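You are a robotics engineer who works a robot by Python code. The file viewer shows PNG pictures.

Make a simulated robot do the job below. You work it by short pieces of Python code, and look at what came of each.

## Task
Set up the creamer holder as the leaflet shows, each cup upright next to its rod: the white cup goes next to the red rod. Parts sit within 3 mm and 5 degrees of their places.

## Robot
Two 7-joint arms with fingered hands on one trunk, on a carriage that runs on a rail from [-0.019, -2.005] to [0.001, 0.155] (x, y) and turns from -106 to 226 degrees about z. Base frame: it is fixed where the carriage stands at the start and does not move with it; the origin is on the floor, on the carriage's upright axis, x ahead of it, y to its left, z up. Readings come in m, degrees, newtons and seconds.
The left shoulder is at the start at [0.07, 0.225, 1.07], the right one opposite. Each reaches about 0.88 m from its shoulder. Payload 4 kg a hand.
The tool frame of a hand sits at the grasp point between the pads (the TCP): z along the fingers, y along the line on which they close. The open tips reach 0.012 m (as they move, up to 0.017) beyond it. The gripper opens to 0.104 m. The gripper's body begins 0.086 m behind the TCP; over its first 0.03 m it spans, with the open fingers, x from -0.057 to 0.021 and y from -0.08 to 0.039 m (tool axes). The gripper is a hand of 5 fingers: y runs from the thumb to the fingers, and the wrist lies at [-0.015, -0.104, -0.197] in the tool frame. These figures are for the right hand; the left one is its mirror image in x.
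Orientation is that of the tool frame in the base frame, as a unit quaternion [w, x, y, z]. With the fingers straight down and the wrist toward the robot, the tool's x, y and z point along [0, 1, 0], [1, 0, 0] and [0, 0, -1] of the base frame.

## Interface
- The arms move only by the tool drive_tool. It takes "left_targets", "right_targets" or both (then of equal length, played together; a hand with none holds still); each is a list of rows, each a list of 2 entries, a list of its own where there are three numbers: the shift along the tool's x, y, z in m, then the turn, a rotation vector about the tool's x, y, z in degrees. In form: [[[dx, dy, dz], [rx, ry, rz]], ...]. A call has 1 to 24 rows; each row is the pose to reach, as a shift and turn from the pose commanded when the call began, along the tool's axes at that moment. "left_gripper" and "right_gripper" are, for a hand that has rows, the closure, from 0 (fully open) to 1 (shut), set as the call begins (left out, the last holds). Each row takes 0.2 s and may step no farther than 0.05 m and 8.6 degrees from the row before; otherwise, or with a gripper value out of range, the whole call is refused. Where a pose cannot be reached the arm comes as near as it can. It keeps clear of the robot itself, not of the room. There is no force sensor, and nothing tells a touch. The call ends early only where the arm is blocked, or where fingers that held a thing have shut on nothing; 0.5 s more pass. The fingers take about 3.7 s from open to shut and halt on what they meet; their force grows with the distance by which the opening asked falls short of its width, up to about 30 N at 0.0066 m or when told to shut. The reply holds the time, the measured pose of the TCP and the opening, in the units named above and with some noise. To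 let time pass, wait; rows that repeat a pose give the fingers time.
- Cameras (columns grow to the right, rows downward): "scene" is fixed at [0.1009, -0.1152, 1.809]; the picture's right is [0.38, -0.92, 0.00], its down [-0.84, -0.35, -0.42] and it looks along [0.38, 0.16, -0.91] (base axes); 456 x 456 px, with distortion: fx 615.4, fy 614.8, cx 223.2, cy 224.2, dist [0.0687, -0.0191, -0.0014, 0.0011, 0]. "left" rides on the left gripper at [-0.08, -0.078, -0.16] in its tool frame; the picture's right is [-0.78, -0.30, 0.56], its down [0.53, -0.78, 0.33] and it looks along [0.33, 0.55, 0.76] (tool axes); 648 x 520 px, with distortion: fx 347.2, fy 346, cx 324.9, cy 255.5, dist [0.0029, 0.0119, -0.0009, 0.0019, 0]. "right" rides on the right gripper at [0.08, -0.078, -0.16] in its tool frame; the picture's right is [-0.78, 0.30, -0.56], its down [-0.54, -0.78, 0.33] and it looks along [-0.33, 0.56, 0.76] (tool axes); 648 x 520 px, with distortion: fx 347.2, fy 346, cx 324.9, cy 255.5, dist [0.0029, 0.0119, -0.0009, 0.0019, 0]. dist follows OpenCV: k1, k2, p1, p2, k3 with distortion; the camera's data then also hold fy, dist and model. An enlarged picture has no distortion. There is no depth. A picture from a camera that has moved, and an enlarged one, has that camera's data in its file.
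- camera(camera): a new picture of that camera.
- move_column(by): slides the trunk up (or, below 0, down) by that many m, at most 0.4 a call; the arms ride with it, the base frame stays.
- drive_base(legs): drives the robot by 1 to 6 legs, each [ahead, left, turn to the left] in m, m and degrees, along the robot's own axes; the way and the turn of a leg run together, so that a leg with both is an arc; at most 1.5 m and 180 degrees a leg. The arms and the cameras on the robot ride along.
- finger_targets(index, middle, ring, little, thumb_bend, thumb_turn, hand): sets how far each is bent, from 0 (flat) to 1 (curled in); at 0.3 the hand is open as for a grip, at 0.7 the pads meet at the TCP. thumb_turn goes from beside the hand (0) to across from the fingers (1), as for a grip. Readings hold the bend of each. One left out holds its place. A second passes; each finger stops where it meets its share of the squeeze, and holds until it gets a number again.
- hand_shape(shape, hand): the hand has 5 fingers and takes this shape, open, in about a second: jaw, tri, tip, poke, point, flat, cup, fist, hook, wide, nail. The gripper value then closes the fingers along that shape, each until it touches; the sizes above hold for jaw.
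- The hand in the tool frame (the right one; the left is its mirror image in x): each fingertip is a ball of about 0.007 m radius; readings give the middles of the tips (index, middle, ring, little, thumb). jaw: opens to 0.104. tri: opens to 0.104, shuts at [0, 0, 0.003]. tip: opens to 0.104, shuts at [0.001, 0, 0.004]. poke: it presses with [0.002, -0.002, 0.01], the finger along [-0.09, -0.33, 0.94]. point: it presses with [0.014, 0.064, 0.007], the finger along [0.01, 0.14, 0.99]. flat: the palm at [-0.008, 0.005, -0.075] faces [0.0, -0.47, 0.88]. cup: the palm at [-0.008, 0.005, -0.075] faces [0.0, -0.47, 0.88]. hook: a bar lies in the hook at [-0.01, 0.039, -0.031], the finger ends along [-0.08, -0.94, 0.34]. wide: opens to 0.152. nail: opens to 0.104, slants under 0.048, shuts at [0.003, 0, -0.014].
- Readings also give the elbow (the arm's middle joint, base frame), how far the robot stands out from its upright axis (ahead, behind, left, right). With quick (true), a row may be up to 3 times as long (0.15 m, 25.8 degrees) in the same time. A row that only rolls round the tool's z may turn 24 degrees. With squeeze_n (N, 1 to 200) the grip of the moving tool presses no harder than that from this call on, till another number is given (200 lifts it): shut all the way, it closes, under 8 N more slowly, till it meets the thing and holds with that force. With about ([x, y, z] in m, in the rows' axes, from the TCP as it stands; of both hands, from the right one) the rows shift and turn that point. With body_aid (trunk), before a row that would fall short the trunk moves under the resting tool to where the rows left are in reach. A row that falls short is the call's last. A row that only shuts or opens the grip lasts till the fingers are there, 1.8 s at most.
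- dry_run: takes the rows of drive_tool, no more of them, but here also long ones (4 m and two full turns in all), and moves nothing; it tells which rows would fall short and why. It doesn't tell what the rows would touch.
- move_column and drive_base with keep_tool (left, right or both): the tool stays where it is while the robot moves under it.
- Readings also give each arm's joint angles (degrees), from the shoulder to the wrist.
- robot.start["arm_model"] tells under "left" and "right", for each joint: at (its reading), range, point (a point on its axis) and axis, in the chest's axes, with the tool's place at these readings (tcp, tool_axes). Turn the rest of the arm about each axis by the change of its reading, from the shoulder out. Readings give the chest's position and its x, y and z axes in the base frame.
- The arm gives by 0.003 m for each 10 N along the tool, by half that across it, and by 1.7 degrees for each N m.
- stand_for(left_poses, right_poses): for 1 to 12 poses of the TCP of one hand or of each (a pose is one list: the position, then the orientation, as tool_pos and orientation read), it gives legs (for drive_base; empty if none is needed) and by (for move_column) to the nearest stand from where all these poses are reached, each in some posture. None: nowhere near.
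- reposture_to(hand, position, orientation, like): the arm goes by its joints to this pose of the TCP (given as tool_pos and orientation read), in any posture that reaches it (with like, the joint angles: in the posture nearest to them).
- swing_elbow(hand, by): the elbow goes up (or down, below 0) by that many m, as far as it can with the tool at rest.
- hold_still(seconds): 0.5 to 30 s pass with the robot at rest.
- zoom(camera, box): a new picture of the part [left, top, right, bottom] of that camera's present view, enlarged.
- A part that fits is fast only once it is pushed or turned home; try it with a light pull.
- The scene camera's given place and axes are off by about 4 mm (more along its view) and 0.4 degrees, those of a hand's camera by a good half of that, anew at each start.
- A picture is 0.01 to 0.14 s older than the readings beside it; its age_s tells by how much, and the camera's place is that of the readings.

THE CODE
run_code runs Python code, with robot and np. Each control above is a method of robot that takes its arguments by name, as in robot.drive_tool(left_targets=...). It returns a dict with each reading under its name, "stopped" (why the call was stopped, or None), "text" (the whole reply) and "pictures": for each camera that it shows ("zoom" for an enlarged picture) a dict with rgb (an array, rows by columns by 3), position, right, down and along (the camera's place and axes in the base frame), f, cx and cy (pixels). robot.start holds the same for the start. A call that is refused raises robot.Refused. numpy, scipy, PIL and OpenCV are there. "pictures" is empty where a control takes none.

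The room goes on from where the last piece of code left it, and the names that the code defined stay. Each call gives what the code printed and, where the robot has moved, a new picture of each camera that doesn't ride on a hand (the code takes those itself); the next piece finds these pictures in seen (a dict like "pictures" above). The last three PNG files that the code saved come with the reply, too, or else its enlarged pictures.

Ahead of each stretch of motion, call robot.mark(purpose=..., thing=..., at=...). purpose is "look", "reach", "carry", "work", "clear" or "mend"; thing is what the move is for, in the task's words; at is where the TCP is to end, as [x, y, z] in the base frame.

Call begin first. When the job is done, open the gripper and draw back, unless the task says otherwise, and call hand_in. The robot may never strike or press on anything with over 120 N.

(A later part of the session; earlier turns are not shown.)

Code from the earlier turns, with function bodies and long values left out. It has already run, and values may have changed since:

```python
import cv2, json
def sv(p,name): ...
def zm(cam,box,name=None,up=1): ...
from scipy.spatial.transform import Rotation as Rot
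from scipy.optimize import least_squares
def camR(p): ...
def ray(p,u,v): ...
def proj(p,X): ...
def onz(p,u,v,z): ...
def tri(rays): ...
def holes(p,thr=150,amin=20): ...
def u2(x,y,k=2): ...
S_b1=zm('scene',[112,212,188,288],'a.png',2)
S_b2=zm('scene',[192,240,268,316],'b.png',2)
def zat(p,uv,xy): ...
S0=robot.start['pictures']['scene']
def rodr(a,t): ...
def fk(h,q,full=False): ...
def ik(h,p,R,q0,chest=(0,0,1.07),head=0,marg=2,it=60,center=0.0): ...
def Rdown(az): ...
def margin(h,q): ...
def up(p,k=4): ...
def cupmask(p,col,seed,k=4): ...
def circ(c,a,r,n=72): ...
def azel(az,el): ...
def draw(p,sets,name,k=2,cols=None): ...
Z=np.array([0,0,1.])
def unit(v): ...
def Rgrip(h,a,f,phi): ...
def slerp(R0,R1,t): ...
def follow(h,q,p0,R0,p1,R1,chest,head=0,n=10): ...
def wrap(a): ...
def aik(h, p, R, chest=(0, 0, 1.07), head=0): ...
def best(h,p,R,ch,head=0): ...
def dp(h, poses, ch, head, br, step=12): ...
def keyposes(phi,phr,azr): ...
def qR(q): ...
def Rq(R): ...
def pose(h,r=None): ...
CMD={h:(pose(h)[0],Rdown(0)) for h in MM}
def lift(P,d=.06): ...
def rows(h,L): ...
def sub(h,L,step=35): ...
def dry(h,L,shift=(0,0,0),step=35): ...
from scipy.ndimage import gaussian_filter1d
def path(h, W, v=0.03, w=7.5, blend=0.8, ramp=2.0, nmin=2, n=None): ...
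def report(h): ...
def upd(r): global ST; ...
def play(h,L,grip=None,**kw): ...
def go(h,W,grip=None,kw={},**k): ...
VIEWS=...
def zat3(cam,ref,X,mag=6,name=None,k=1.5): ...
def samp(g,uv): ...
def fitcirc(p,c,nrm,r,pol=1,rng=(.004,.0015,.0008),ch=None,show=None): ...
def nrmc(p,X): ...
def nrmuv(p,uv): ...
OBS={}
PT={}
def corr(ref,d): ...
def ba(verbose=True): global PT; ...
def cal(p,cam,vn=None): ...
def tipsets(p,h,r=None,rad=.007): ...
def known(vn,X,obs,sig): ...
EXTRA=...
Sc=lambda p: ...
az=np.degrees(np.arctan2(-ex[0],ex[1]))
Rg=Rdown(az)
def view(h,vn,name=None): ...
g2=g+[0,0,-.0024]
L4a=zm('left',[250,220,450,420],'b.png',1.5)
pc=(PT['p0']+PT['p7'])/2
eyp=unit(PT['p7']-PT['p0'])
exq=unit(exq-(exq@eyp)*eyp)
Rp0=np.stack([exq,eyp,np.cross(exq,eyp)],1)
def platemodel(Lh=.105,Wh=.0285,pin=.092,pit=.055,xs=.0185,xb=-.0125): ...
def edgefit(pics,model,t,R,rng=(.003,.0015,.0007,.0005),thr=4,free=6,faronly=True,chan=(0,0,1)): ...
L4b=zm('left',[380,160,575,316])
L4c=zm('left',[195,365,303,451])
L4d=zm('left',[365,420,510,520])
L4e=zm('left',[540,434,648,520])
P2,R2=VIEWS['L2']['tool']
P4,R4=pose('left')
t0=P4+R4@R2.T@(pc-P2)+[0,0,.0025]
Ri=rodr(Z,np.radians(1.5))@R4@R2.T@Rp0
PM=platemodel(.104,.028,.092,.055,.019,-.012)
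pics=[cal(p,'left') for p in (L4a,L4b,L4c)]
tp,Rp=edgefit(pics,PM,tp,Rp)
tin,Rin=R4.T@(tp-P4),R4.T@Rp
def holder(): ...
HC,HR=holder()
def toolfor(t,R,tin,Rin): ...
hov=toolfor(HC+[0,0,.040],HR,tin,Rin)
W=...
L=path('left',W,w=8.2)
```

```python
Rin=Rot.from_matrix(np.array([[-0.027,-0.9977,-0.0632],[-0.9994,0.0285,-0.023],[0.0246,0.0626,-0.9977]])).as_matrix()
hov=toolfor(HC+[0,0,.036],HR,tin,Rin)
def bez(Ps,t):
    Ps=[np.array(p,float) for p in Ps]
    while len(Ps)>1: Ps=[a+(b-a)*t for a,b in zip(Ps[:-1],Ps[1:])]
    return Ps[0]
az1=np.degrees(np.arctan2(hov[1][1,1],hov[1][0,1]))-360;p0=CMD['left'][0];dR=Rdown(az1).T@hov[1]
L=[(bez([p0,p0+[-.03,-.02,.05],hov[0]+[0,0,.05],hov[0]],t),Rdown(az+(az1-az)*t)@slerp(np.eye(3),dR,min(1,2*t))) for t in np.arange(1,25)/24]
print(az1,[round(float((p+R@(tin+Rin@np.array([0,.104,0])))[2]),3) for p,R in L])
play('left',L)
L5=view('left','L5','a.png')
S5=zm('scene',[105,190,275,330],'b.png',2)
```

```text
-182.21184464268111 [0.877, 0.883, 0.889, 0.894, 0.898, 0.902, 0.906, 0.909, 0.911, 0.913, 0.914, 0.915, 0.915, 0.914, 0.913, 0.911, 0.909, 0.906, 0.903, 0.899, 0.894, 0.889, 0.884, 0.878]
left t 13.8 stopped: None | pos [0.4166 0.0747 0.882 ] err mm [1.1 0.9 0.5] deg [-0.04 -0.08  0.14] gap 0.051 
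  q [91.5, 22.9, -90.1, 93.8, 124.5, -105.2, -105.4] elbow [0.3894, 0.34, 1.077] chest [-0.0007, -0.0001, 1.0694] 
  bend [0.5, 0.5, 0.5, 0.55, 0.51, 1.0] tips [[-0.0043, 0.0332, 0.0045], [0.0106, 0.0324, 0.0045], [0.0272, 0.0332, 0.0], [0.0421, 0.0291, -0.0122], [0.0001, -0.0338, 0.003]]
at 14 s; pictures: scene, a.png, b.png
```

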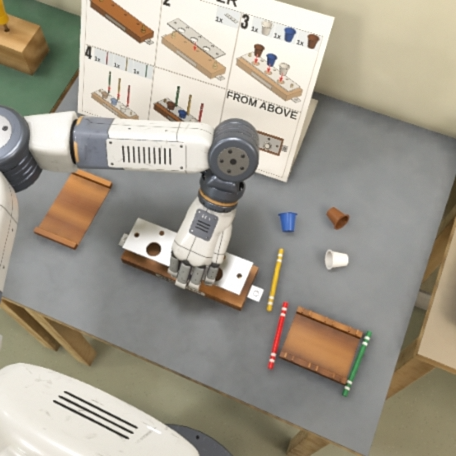

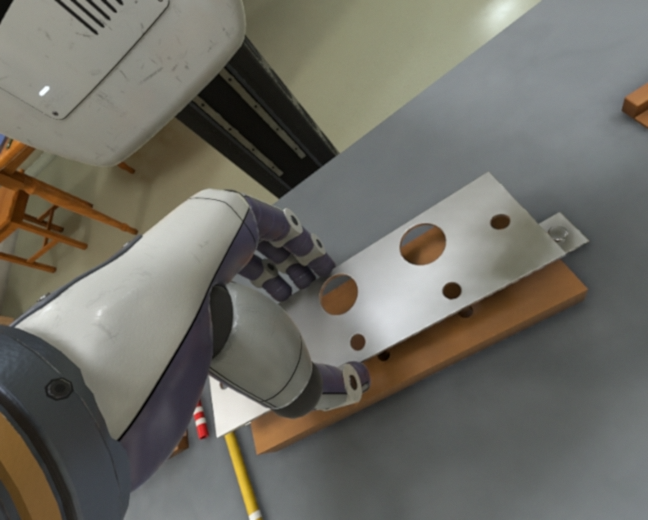

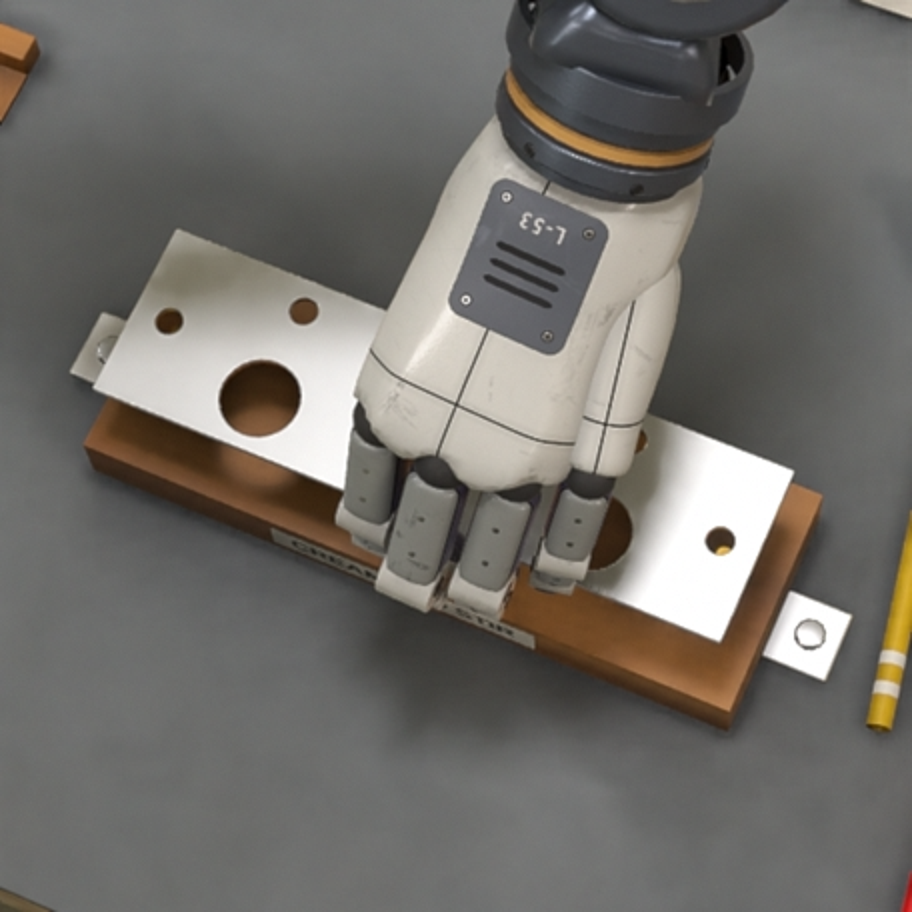

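```python
L5a=zm('left',[420,165,610,325],'a.png',1.5)
L5b=zm('left',[190,372,298,458],'b.png',1.5)
L5c=zm('left',[310,265,440,369],'c.png',1.5)
L5d=zm('left',[385,205,525,325])
```

```text
at 14 s; pictures: a.png, b.png, c.png
```

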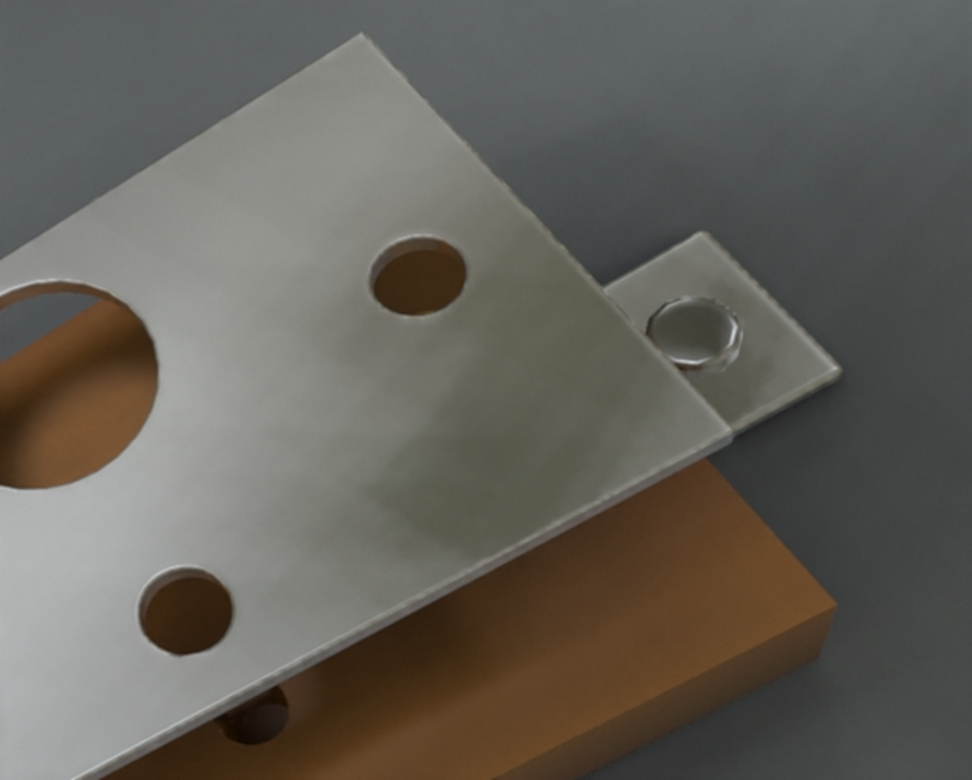

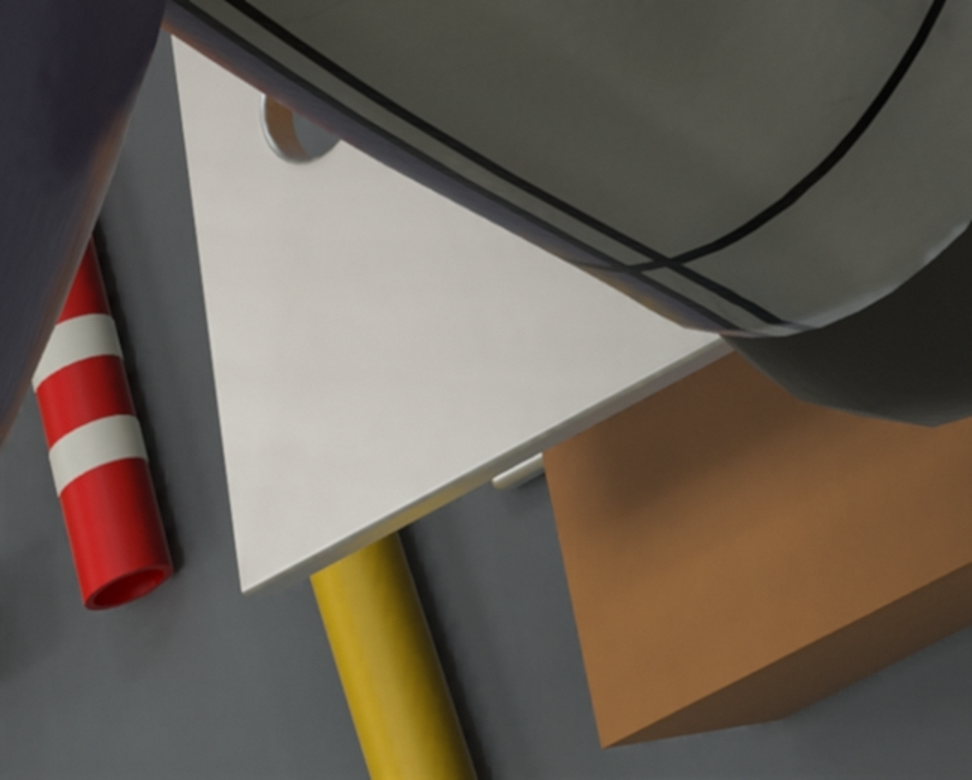

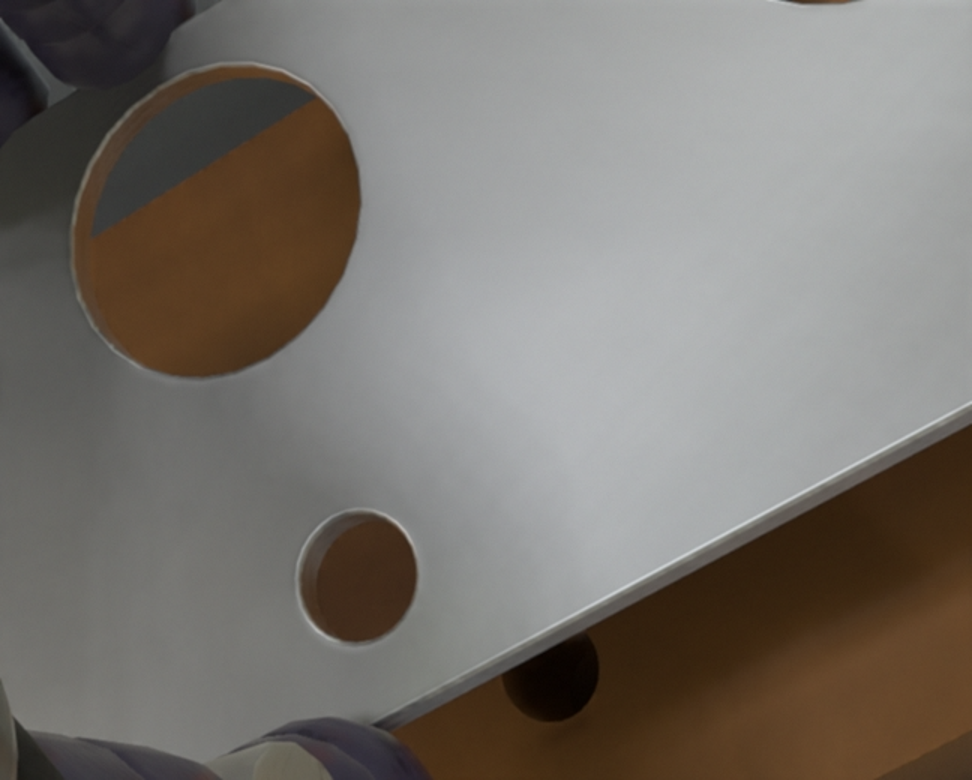

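```python
S5a=zm('scene',[112,205,188,281],'a.png',2)
S5b=zm('scene',[192,240,268,316],'b.png',2)
```

```text
at 14 s; pictures: a.png, b.png
```

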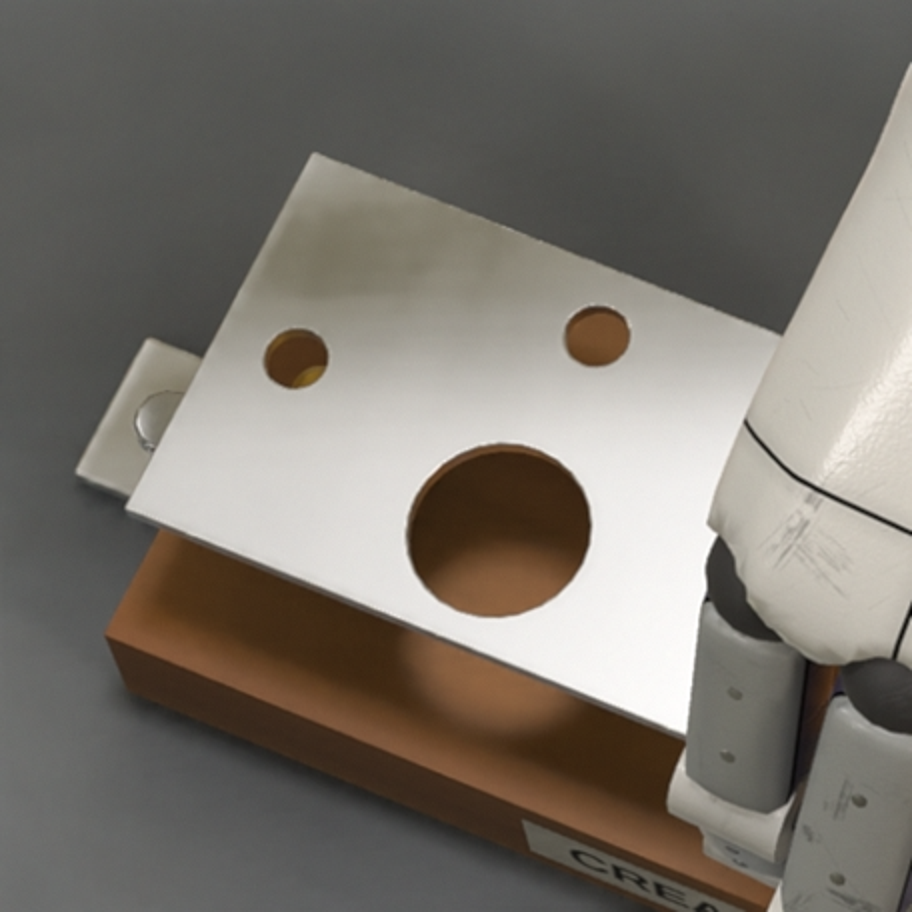

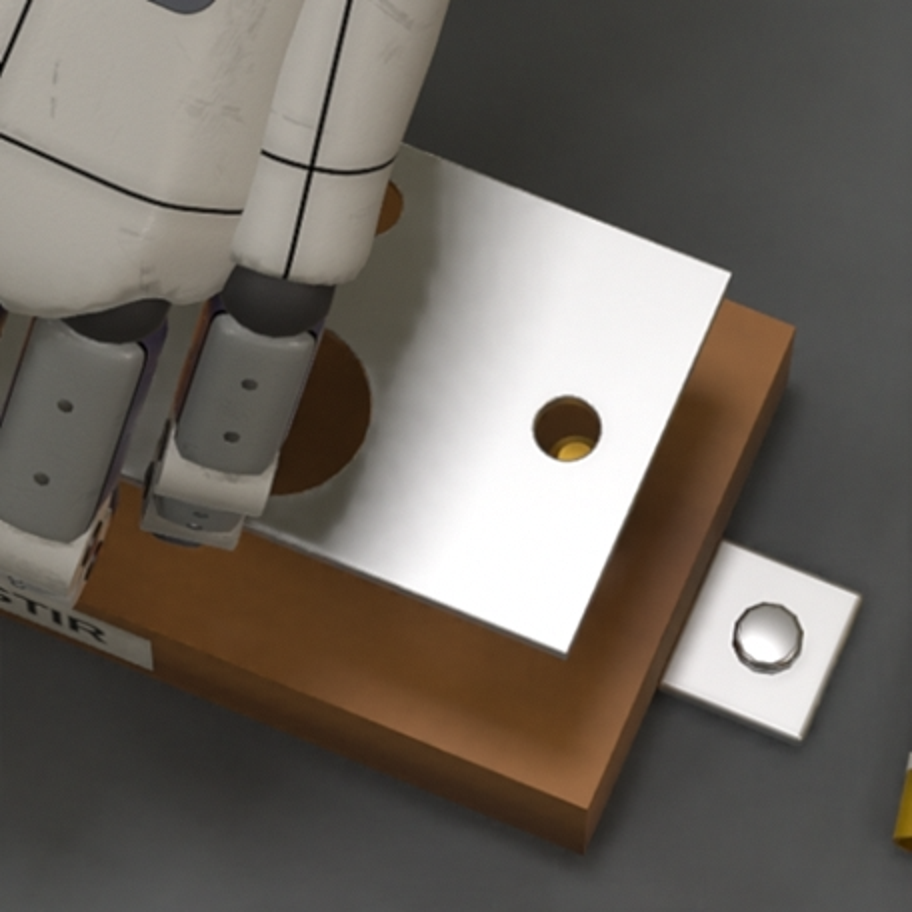

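```python
OBS['L5','bBL']=nrmuv(L5a,u2(838,604,1.5));OBS['L5','bBR']=nrmuv(L5b,u2(602,748,1.5));OBS['S','bBR']=nrmuv(S_b2,u2(796,327))
for n,ps,us,pl,ul in [('qFL',S5a,(126,511),L5a,(362,33)),('qBL',S5a,(314,152),L5a,(733,433)),('qBR',S5b,(731,273),L5b,(241,592))]:
    OBS['S',n]=nrmuv(ps,u2(*us));OBS['L5',n]=nrmuv(pl,u2(*ul,1.5))
P5,R5=pose('left');tp,Rp=P5+R5@tin,R5@Rin
QM={'qFL':(-.028,.104,0),'qBL':(.028,.104,0),'qBR':(.028,-.104,0),'qFR':(-.028,-.104,0)};OBS['S','qFR']=nrmuv(S5b,u2(567,653))
for n,xy,r_,ps,pl in [('qpl',(0,.092),.0045,S5a,L5a),('qs0',(.019,.055),.0046,S5a,L5d),('qc0',(-.012,.055),.0125,S5a,L5d),('qpr',(0,-.092),.0045,S5b,None),('qs1',(.019,0),.0046,None,L5c),('qc1',(-.012,0),.0125,None,L5c)]:
    QM[n]=(*xy,0)
    for vn,p,cam in [('S',ps,'scene'),('L5',pl,'left')]:
        if p is None: continue
        p=cal(p,cam);c,rr,e,k=fitcirc(p,tp+Rp@np.r_[xy,0],Rp[:,2],r_,ch=[-.5,0,1],rng=(.003,.001,.0006));OBS[vn,n]=nrmc(p,c);print(n,vn,(HR.T@(c-HC)*1e3).round(2),round(rr*1e3,2),round(e,3),k)
ba();HC,HR=holder();print(HC)
def pnp(M,obs,t,R):
    # obs: list of (pic, name, normalized)
    def f(x):
        R_=Rot.from_rotvec(x[3:]*.01).as_matrix()@R;r=[]
        for p,n,o in obs:
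            X=t+x[:3]*1e-3+R_@np.array(M[n]);r.append((nrmc(p,X)-o)*np.linalg.norm(X-p['position'])*1e3)
        return np.concatenate(r)
    s=least_squares(f,np.zeros(6),loss='soft_l1',f_scale=.2);print('pnp rms',s.fun.std().round(3));return t+s.x[:3]*1e-3,Rot.from_rotvec(s.x[3:]*.01).as_matrix()@R
ob=[(cal(VIEWS[v]['ref'],VIEWS[v]['cam'],v),n,o) for (v,n),o in OBS.items() if n in QM]
tp,Rp=pnp(QM,ob,tp,Rp);print(HR.T@(tp-HC)*1e3,np.degrees(Rot.from_matrix(Rp@HR.T).as_rotvec()))
for s in(1,-1):print(HR.T@(tp+s*.092*Rp[:,1]-HC)*1e3)
```

```text
qpl S [-1.62 92.55 36.44] 4.43 0.039 72
qpl L5 [-1.66 91.91 36.44] 4.32 0.028 72
qs0 S [17.75 55.9  36.49] 4.54 0.048 72
qs0 L5 [16.52 55.4  36.49] 4.54 0.028 72
qc0 S [-13.53  55.74  36.44] 12.66 0.07 72
qc0 L5 [-13.69  55.41  36.44] 12.42 0.075 72
qpr S [ -0.78 -90.65  36.55] 4.57 0.036 72
qs1 L5 [16.06  0.27 36.52] 4.61 0.021 72
qc1 L5 [-14.39   0.64  36.48] 12.5 0.101 71
scene [-0.78 -0.1  -3.32 -0.19 -0.17 -0.12] +- [1.99 2.   1.35 0.11 0.11 0.12]
left [ 1.14  1.15 -2.42  0.06 -0.19  0.08] +- [0.46 0.43 0.51 0.11 0.09 0.09]
right [-1.41 -1.09 -0.68  0.02 -0.1   0.12] +- [1.5  1.45 2.98 0.17 0.19 0.19]
L0 [-0.15 -0.02  0.07  0.01 -0.03  0.01]
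R0 [-0.02 -0.02 -0.    0.   -0.    0.  ]
L1 [ 0.2   0.14  0.33 -0.01  0.   -0.02]
L2 [ 0.22 -0.14 -0.1   0.01  0.02 -0.01]
L4 [-0.27 -0.   -0.19 -0.   -0.01  0.02]
L5 [-0.06 -0.01 -0.1   0.   -0.    0.01]
b0 [0.4362 0.1362 0.8424] [0.2 0.2 0.6]
b1 [0.4357 0.0812 0.8424] [0.2 0.2 0.6]
bBL [0.4557 0.1907 0.8424] [0.2 0.2 0.6]
bBR [ 0.4536 -0.0289  0.8423] [0.4 0.3 0.6]
brim [ 0.5899 -0.1314  0.8357] [3.3 0.5 6.3]
p0 [0.5131 0.2652 0.834 ] [0.4 0.3 0.9]
p1 [0.5024 0.2251 0.8318] [0.3 0.3 0.9]
p2 [0.5327 0.2317 0.8315] [0.3 0.3 1. ]
p3 [0.514  0.1714 0.8287] [0.2 0.3 0.8]
p4 [0.5443 0.178  0.8285] [0.3 0.3 0.8]
p5 [0.5256 0.1178 0.8252] [0.3 0.2 0.8]
p6 [0.5559 0.1243 0.8252] [0.3 0.3 0.8]
p7 [0.552  0.0857 0.8229] [0.3 0.3 0.8]
pBR [0.5826 0.08   0.8225] [0.4 0.3 0.9]
qBL [0.4455 0.1857 0.8779] [0.3 0.3 0.8]
qBR [ 0.4427 -0.0216  0.8826] [0.4 0.3 0.7]
qFL [0.3876 0.1865 0.8755] [0.3 0.3 0.7]
qc0 [0.404  0.1376 0.8777] [0.3 0.3 0.7]
qpl [0.4164 0.1743 0.8775] [0.3 0.3 0.7]
qs0 [0.4349 0.1372 0.8789] [0.2 0.3 0.7]
rk1 [ 0.4195 -0.2235  0.8289] [1.8 0.8 5.2]
rk2 [ 0.4098 -0.2236  0.8285] [1.8 0.8 5.2]
wrim [ 0.5159 -0.1339  0.8347] [2.5 0.5 5.7]
big res {}
pitch 0.054933438458024134
[0.4167 0.0814 0.8424]
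pnp rms 0.44
[-1.3264  1.0508 36.8606] [-1.1442 -2.2174 -0.0567]
[-1.2003 93.0331 35.0606]
[ -1.4525 -90.9315  38.6605]
at 14 s; pictures: none, as the robot has not moved
```

```python
for Wh in [.028,.0285,.029]:
    QM.update({'qFL':(-Wh,.104,0),'qBL':(Wh,.104,0),'qBR':(Wh,-.104,0),'qFR':(-Wh,-.104,0)})
    tp,Rp=pnp(QM,ob,tp,Rp);print(Wh,HR.T@(tp-HC)*1e3,np.degrees(Rot.from_matrix(Rp@HR.T).as_rotvec()))
t2,R2_=pnp(QM,[o for o in ob if o[1][1] not in 'FB'],tp,Rp);print('holes',HR.T@(t2-HC)*1e3,np.degrees(Rot.from_matrix(R2_@HR.T).as_rotvec()))
print(R5.T@(tp-P5),'\n',R5.T@Rp)
```

```text
pnp rms 0.44
0.028 [-1.3264  1.0508 36.8606] [-1.1442 -2.2174 -0.0567]
pnp rms 0.249
0.0285 [-1.3852  1.0338 36.8012] [-1.2548 -2.2003 -0.0842]
pnp rms 0.201
0.029 [-1.485   1.0095 36.7957] [-1.3869 -1.6985 -0.1418]
pnp rms 0.084
holes [-1.4137  1.0741 36.9025] [-1.2248 -2.1618 -0.1033]
[-0.0075  0.0017  0.0033] 
 [[-0.0245 -0.996  -0.0857]
 [-0.9997  0.0241  0.0061]
 [-0.004   0.0859 -0.9963]]
at 14 s; pictures: none, as the robot has not moved
```

```python
def cmdfor(h,t_now,R_now,t_goal,R_goal):
    dR=R_goal@R_now.T;p,R=CMD[h];return t_goal+dR@(p-t_now),dR@R
tp=HC+HR@np.array([-.00142,.00105,.03685]);Rp=Rot.from_rotvec(np.radians([-1.25,-2.0,-.11])).as_matrix()@HR
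a=cmdfor('left',tp,Rp,HC+[0,0,.030],HR);b=cmdfor('left',tp,Rp,HC+[0,0,.025],HR)
robot.mark(purpose='carry',thing='plate',at=(b[0]-[0,0,.015]).tolist())
play('left',[a,lift(b,.002),b])
L6=view('left','L6')
L6a=zm('left',[420,165,610,325],'c.png',1.5)
S6a=zm('scene',[112,205,188,281],'a.png',2)
S6b=zm('scene',[192,240,268,316],'b.png',2)
```

```text
left t 14.9 stopped: None | pos [0.4176 0.0724 0.8693] err mm [ 0.6 -0.3 -0.2] deg [-0.03  0.09  0.03] gap 0.0511 
  q [91.9, 21.3, -94.5, 91.0, 125.7, -104.0, -107.8] elbow [0.394, 0.3325, 1.0823] chest [0.0002, -0.0001, 1.0747] 
  bend [0.5, 0.5, 0.51, 0.55, 0.51, 0.99] tips [[-0.0043, 0.0332, 0.0045], [0.0106, 0.0324, 0.0045], [0.0272, 0.0332, 0.0], [0.0421, 0.0291, -0.0122], [-0.0014, -0.0342, 0.0031]]
at 15 s; pictures: scene, c.png, a.png, b.png
```

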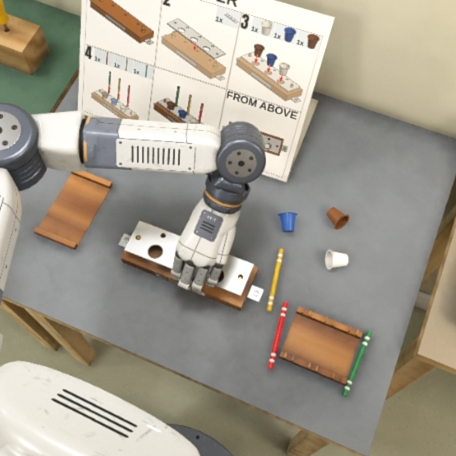

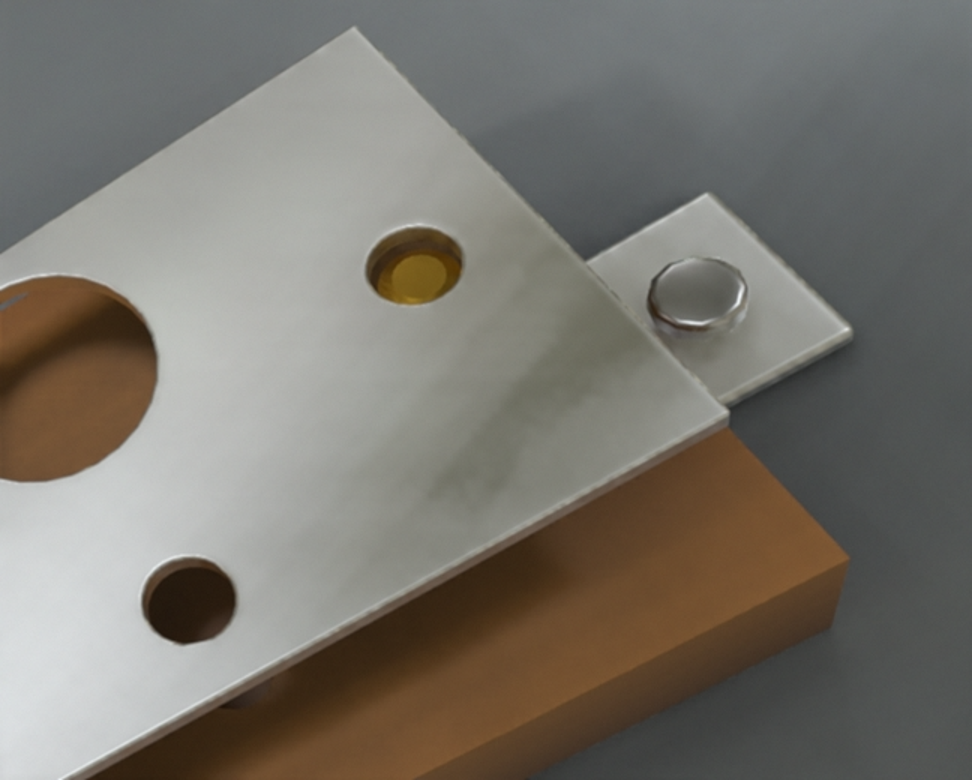

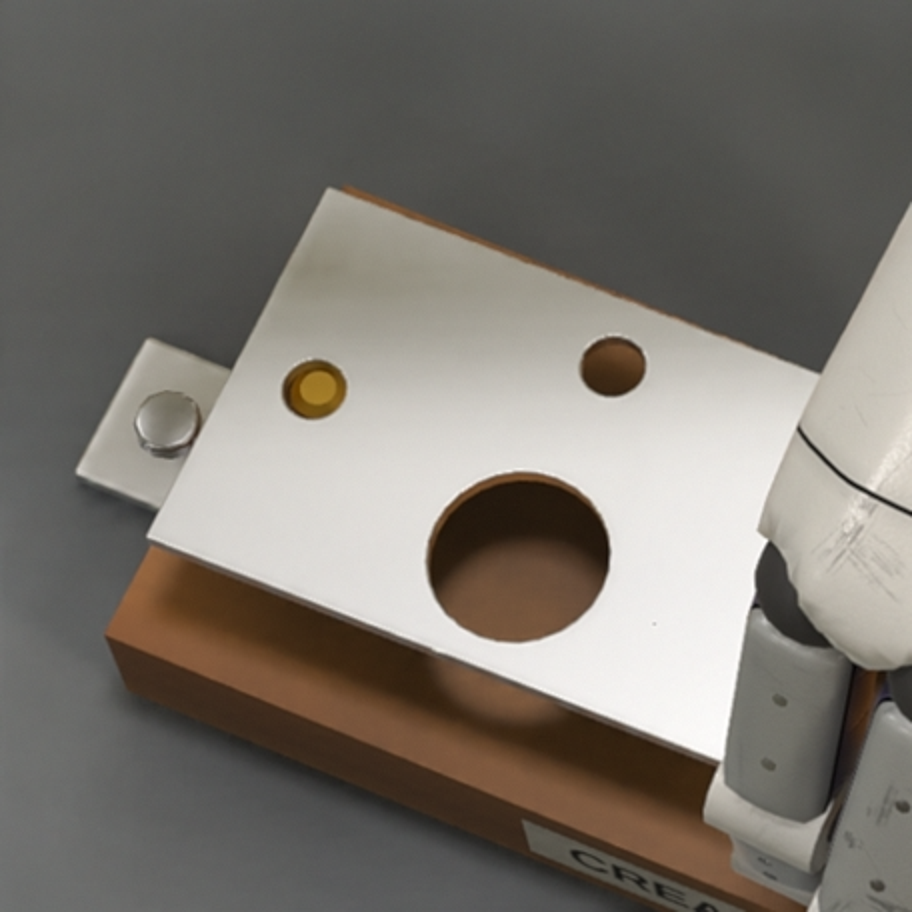

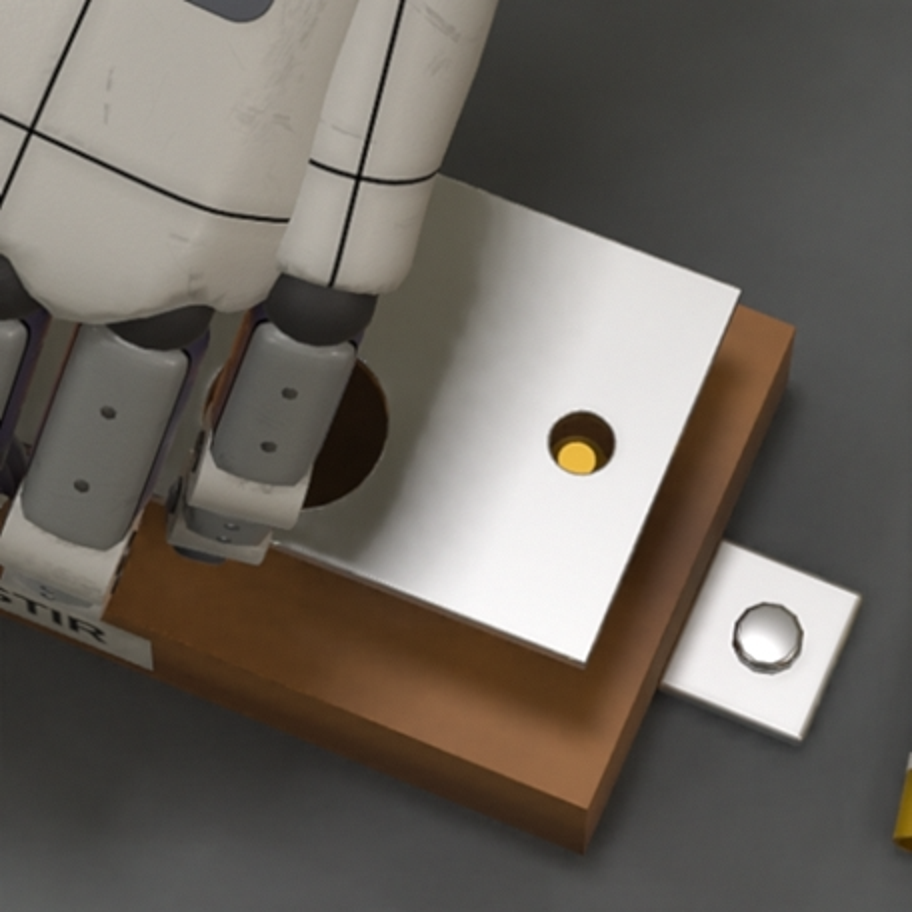

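```python
L6c=zm('left',[310,265,440,369]);L6d=zm('left',[385,205,525,325])
def platepose(Sa,Sb,La,Lc,Ld,t,R):
    ob=[]
    for n,r_,ps,pl in [('qpl',.0045,Sa,La),('qs0',.0046,Sa,Ld),('qc0',.0125,Sa,Ld),('qpr',.0045,Sb,None),('qs1',.0046,None,Lc),('qc1',.0125,None,Lc)]:
        for p,cam in [(ps,'scene'),(pl,'left')]:
            if p is None: continue
            p=cal(p,cam);c,rr,e,k=fitcirc(p,t+R@np.array(QM[n]),R[:,2],r_,ch=[-.2,0,1],rng=(.003,.001,.0006));ob.append((p,n,nrmc(p,c)));print(n,cam,(HR.T@(c-HC)*1e3).round(2),round(rr*1e3,2),round(e,3),k)
    t,R=pnp(QM,ob,t,R);print(HR.T@(t-HC)*1e3,np.degrees(Rot.from_matrix(R@HR.T).as_rotvec()))
    for s in(1,-1):print(HR.T@(t+s*.092*R[:,1]-HC)*1e3)
    return t,R
tp,Rp=platepose(S6a,S6b,L6a,L6c,L6d,HC+[0,0,.025],HR)
```

```text
qpl scene [-0.98 91.74 25.  ] 4.45 0.027 72
qpl left [ 0.37 91.65 25.  ] 4.43 0.038 72
qs0 scene [18.52 55.02 25.  ] 4.55 0.032 72
qs0 left [19.56 55.23 25.  ] 4.57 0.035 72
qc0 scene [-12.36  54.7   25.  ] 12.64 0.035 72
qc0 left [-11.24  54.84  25.  ] 12.61 0.06 72
qpr scene [  1.93 -91.82  25.  ] 4.54 0.033 72
qs1 left [20.1   0.51 25.  ] 4.6 0.035 72
qc1 left [-10.78   0.09  25.  ] 12.59 0.03 72
pnp rms 0.072
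[ 0.7528  0.0563 24.2568] [-0.4933  0.1888  0.743 ]
[-0.4414 92.0451 23.4638]
[  1.947  -91.9325  25.0498]
at 15 s; pictures: 115_zoom.png, 116_zoom.png
```

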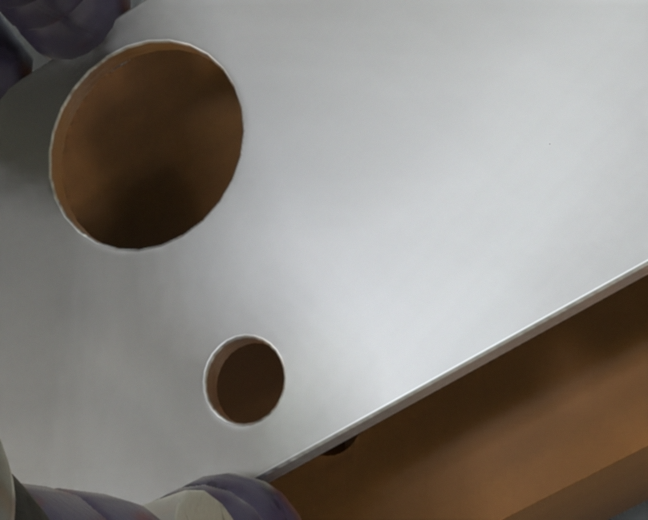

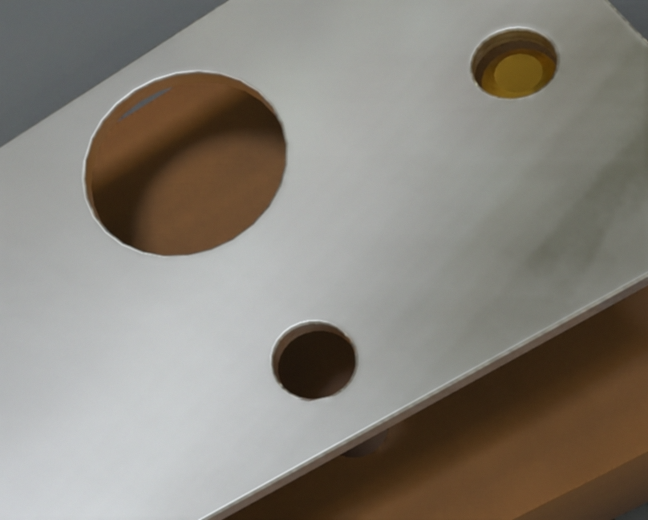

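```python
L=[cmdfor('left',tp,Rp,HC+[0,0,z],HR) for z in (.024,.022,.019,.016,.013,.0112)]
play('left',L)
L7=view('left','L7')
L7a=zm('left',[420,165,610,325],'c.png',1.5)
S7a=zm('scene',[112,205,188,281],'a.png',2)
S7b=zm('scene',[192,240,268,316],'b.png',2)
L7c=zm('left',[310,265,440,369]);L7d=zm('left',[385,205,525,325])
tp,Rp=platepose(S7a,None,None,L7c,L7d,HC+[0,0,.011],HR)
```

```text
left t 16.5 stopped: None | pos [0.4162 0.0724 0.8568] err mm [ 0.1 -0.2  0.5] deg [0.04 0.04 0.28] gap 0.0511 
  q [90.8, 20.8, -95.1, 91.3, 124.1, -103.4, -107.8] elbow [0.3927, 0.3266, 1.076] chest [0.0002, 0.0002, 1.0746] 
  bend [0.5, 0.5, 0.51, 0.55, 0.52, 1.0] tips [[-0.0043, 0.0332, 0.0045], [0.0114, 0.0332, 0.0044], [0.0268, 0.0321, -0.0014], [0.0421, 0.0291, -0.0122], [-0.0017, -0.0348, 0.0025]]
qpl scene [ 0.29 92.22 11.  ] 4.62 0.071 55
qs0 scene [19.21 55.03 11.  ] 4.56 0.032 72
qs0 left [17.29 54.95 11.  ] 4.64 0.03 72
qc0 scene [-11.91  55.    11.  ] 12.74 0.033 72
qc0 left [-13.89  55.06  11.  ] 12.8 0.028 72
qs1 left [17.21 -0.66 11.  ] 4.64 0.024 72
qc1 left [-13.94  -0.47  11.  ] 12.72 0.044 72
pnp rms 0.198
[-1.1003 -0.1379 12.5576] [ 0.3818 -0.4649 -0.4088]
[-0.4464 91.8577 13.1806]
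[ -1.7543 -92.1335  11.9346]
at 17 s; pictures: scene, c.png, a.png, b.png
```

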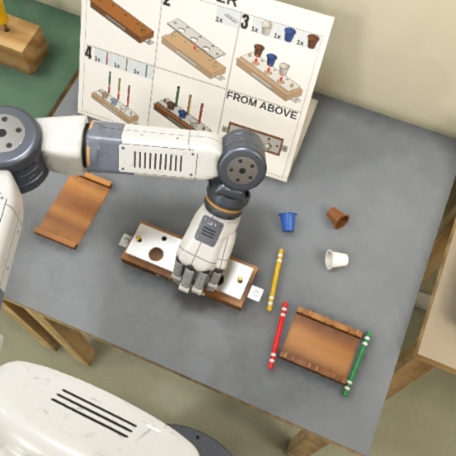

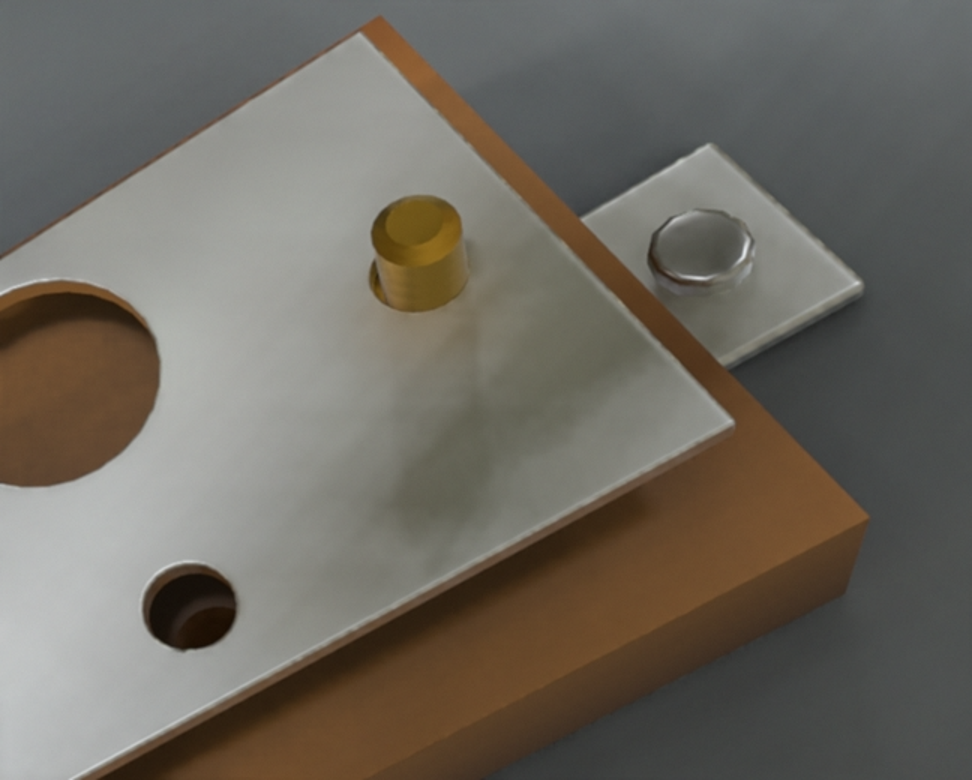

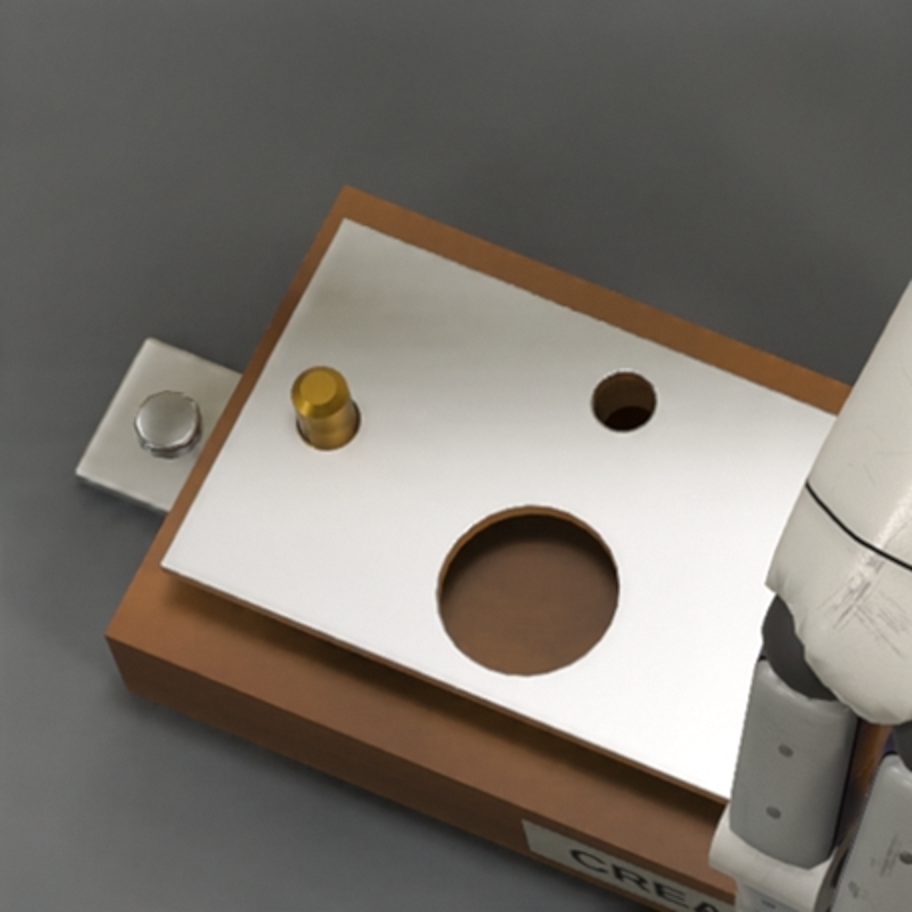

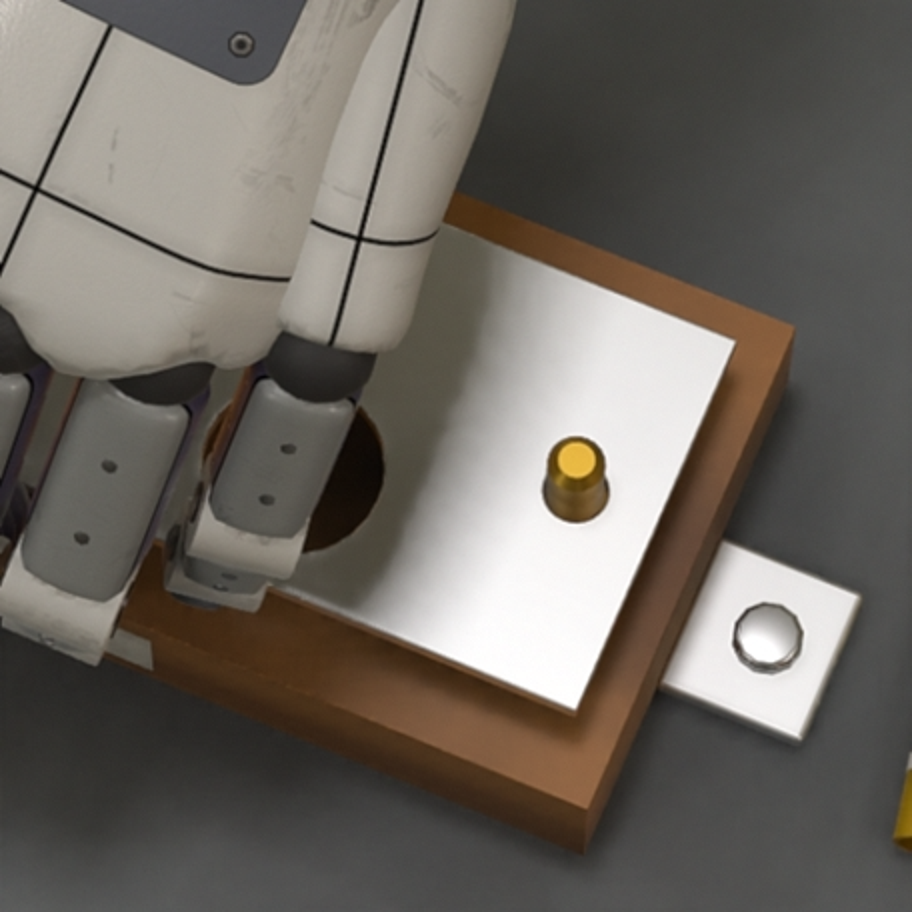

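```python
b=lift(CMD['left'],-.0019)
play('left',[b])
park=(np.array([.555,.155,.925]),Rdown(-112))
robot.mark(purpose='clear',thing='plate',at=park[0].tolist())
play('left',[b],grip=.33)
go('left',[(b[0]+[0,0,.055],b[1],.02),park])
L8=view('left','L8','a.png')
S8a=zm('scene',[112,205,188,281],'b.png',2)
S8b=zm('scene',[180,236,256,312],'c.png',2);S8c=zm('scene',[150,222,226,298])
```

```text
left t 17.0 stopped: None | pos [0.4155 0.0722 0.8559] err mm [-0.6 -0.4  1.5] deg [0.04 0.04 0.28] gap 0.0511 
  q [90.7, 20.8, -95.1, 91.3, 124.0, -103.4, -107.9] elbow [0.3927, 0.3266, 1.076] chest [-0.0001, 0.0002, 1.0747] 
  bend [0.5, 0.5, 0.51, 0.55, 0.52, 1.0] tips [[-0.0043, 0.0332, 0.0045], [0.0114, 0.0332, 0.0044], [0.0268, 0.0321, -0.0014], [0.0421, 0.0291, -0.0122], [-0.0017, -0.0348, 0.0025]]
left t 18.1 stopped: None | pos [0.4156 0.0724 0.8554] err mm [-0.5 -0.2  1. ] deg [0.04 0.04 0.28] gap 0.0702 
  q [90.7, 20.8, -95.1, 91.3, 124.0, -103.3, -107.8] elbow [0.3927, 0.3266, 1.076] chest [0.0006, -0.0009, 1.0747] 
  bend [0.43, 0.44, 0.44, 0.44, 0.44, 0.99] tips [[-0.0062, 0.0421, 0.0038], [0.0118, 0.0414, 0.0035], [0.0277, 0.0421, 0.0002], [0.0413, 0.0431, -0.0131], [-0.0001, -0.0443, 0.0031]]
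left t 21.6 stopped: None | pos [0.5558 0.1546 0.9246] err mm [ 0.8 -0.4 -0.4] deg [-0.11  0.02  0.1 ] gap 0.0697 
  q [96.0, 39.5, -91.5, 77.1, 129.9, -83.3, -75.4] elbow [0.3467, 0.4206, 1.1015] chest [0.0005, -0.0007, 1.0743] 
  bend [0.43, 0.44, 0.43, 0.43, 0.44, 0.99] tips [[-0.0062, 0.0421, 0.0038], [0.0118, 0.0414, 0.0035], [0.0277, 0.0421, 0.0002], [0.0417, 0.0442, -0.0131], [-0.0006, -0.0432, 0.0035]]
at 22 s; pictures: scene, a.png, b.png, c.png
```

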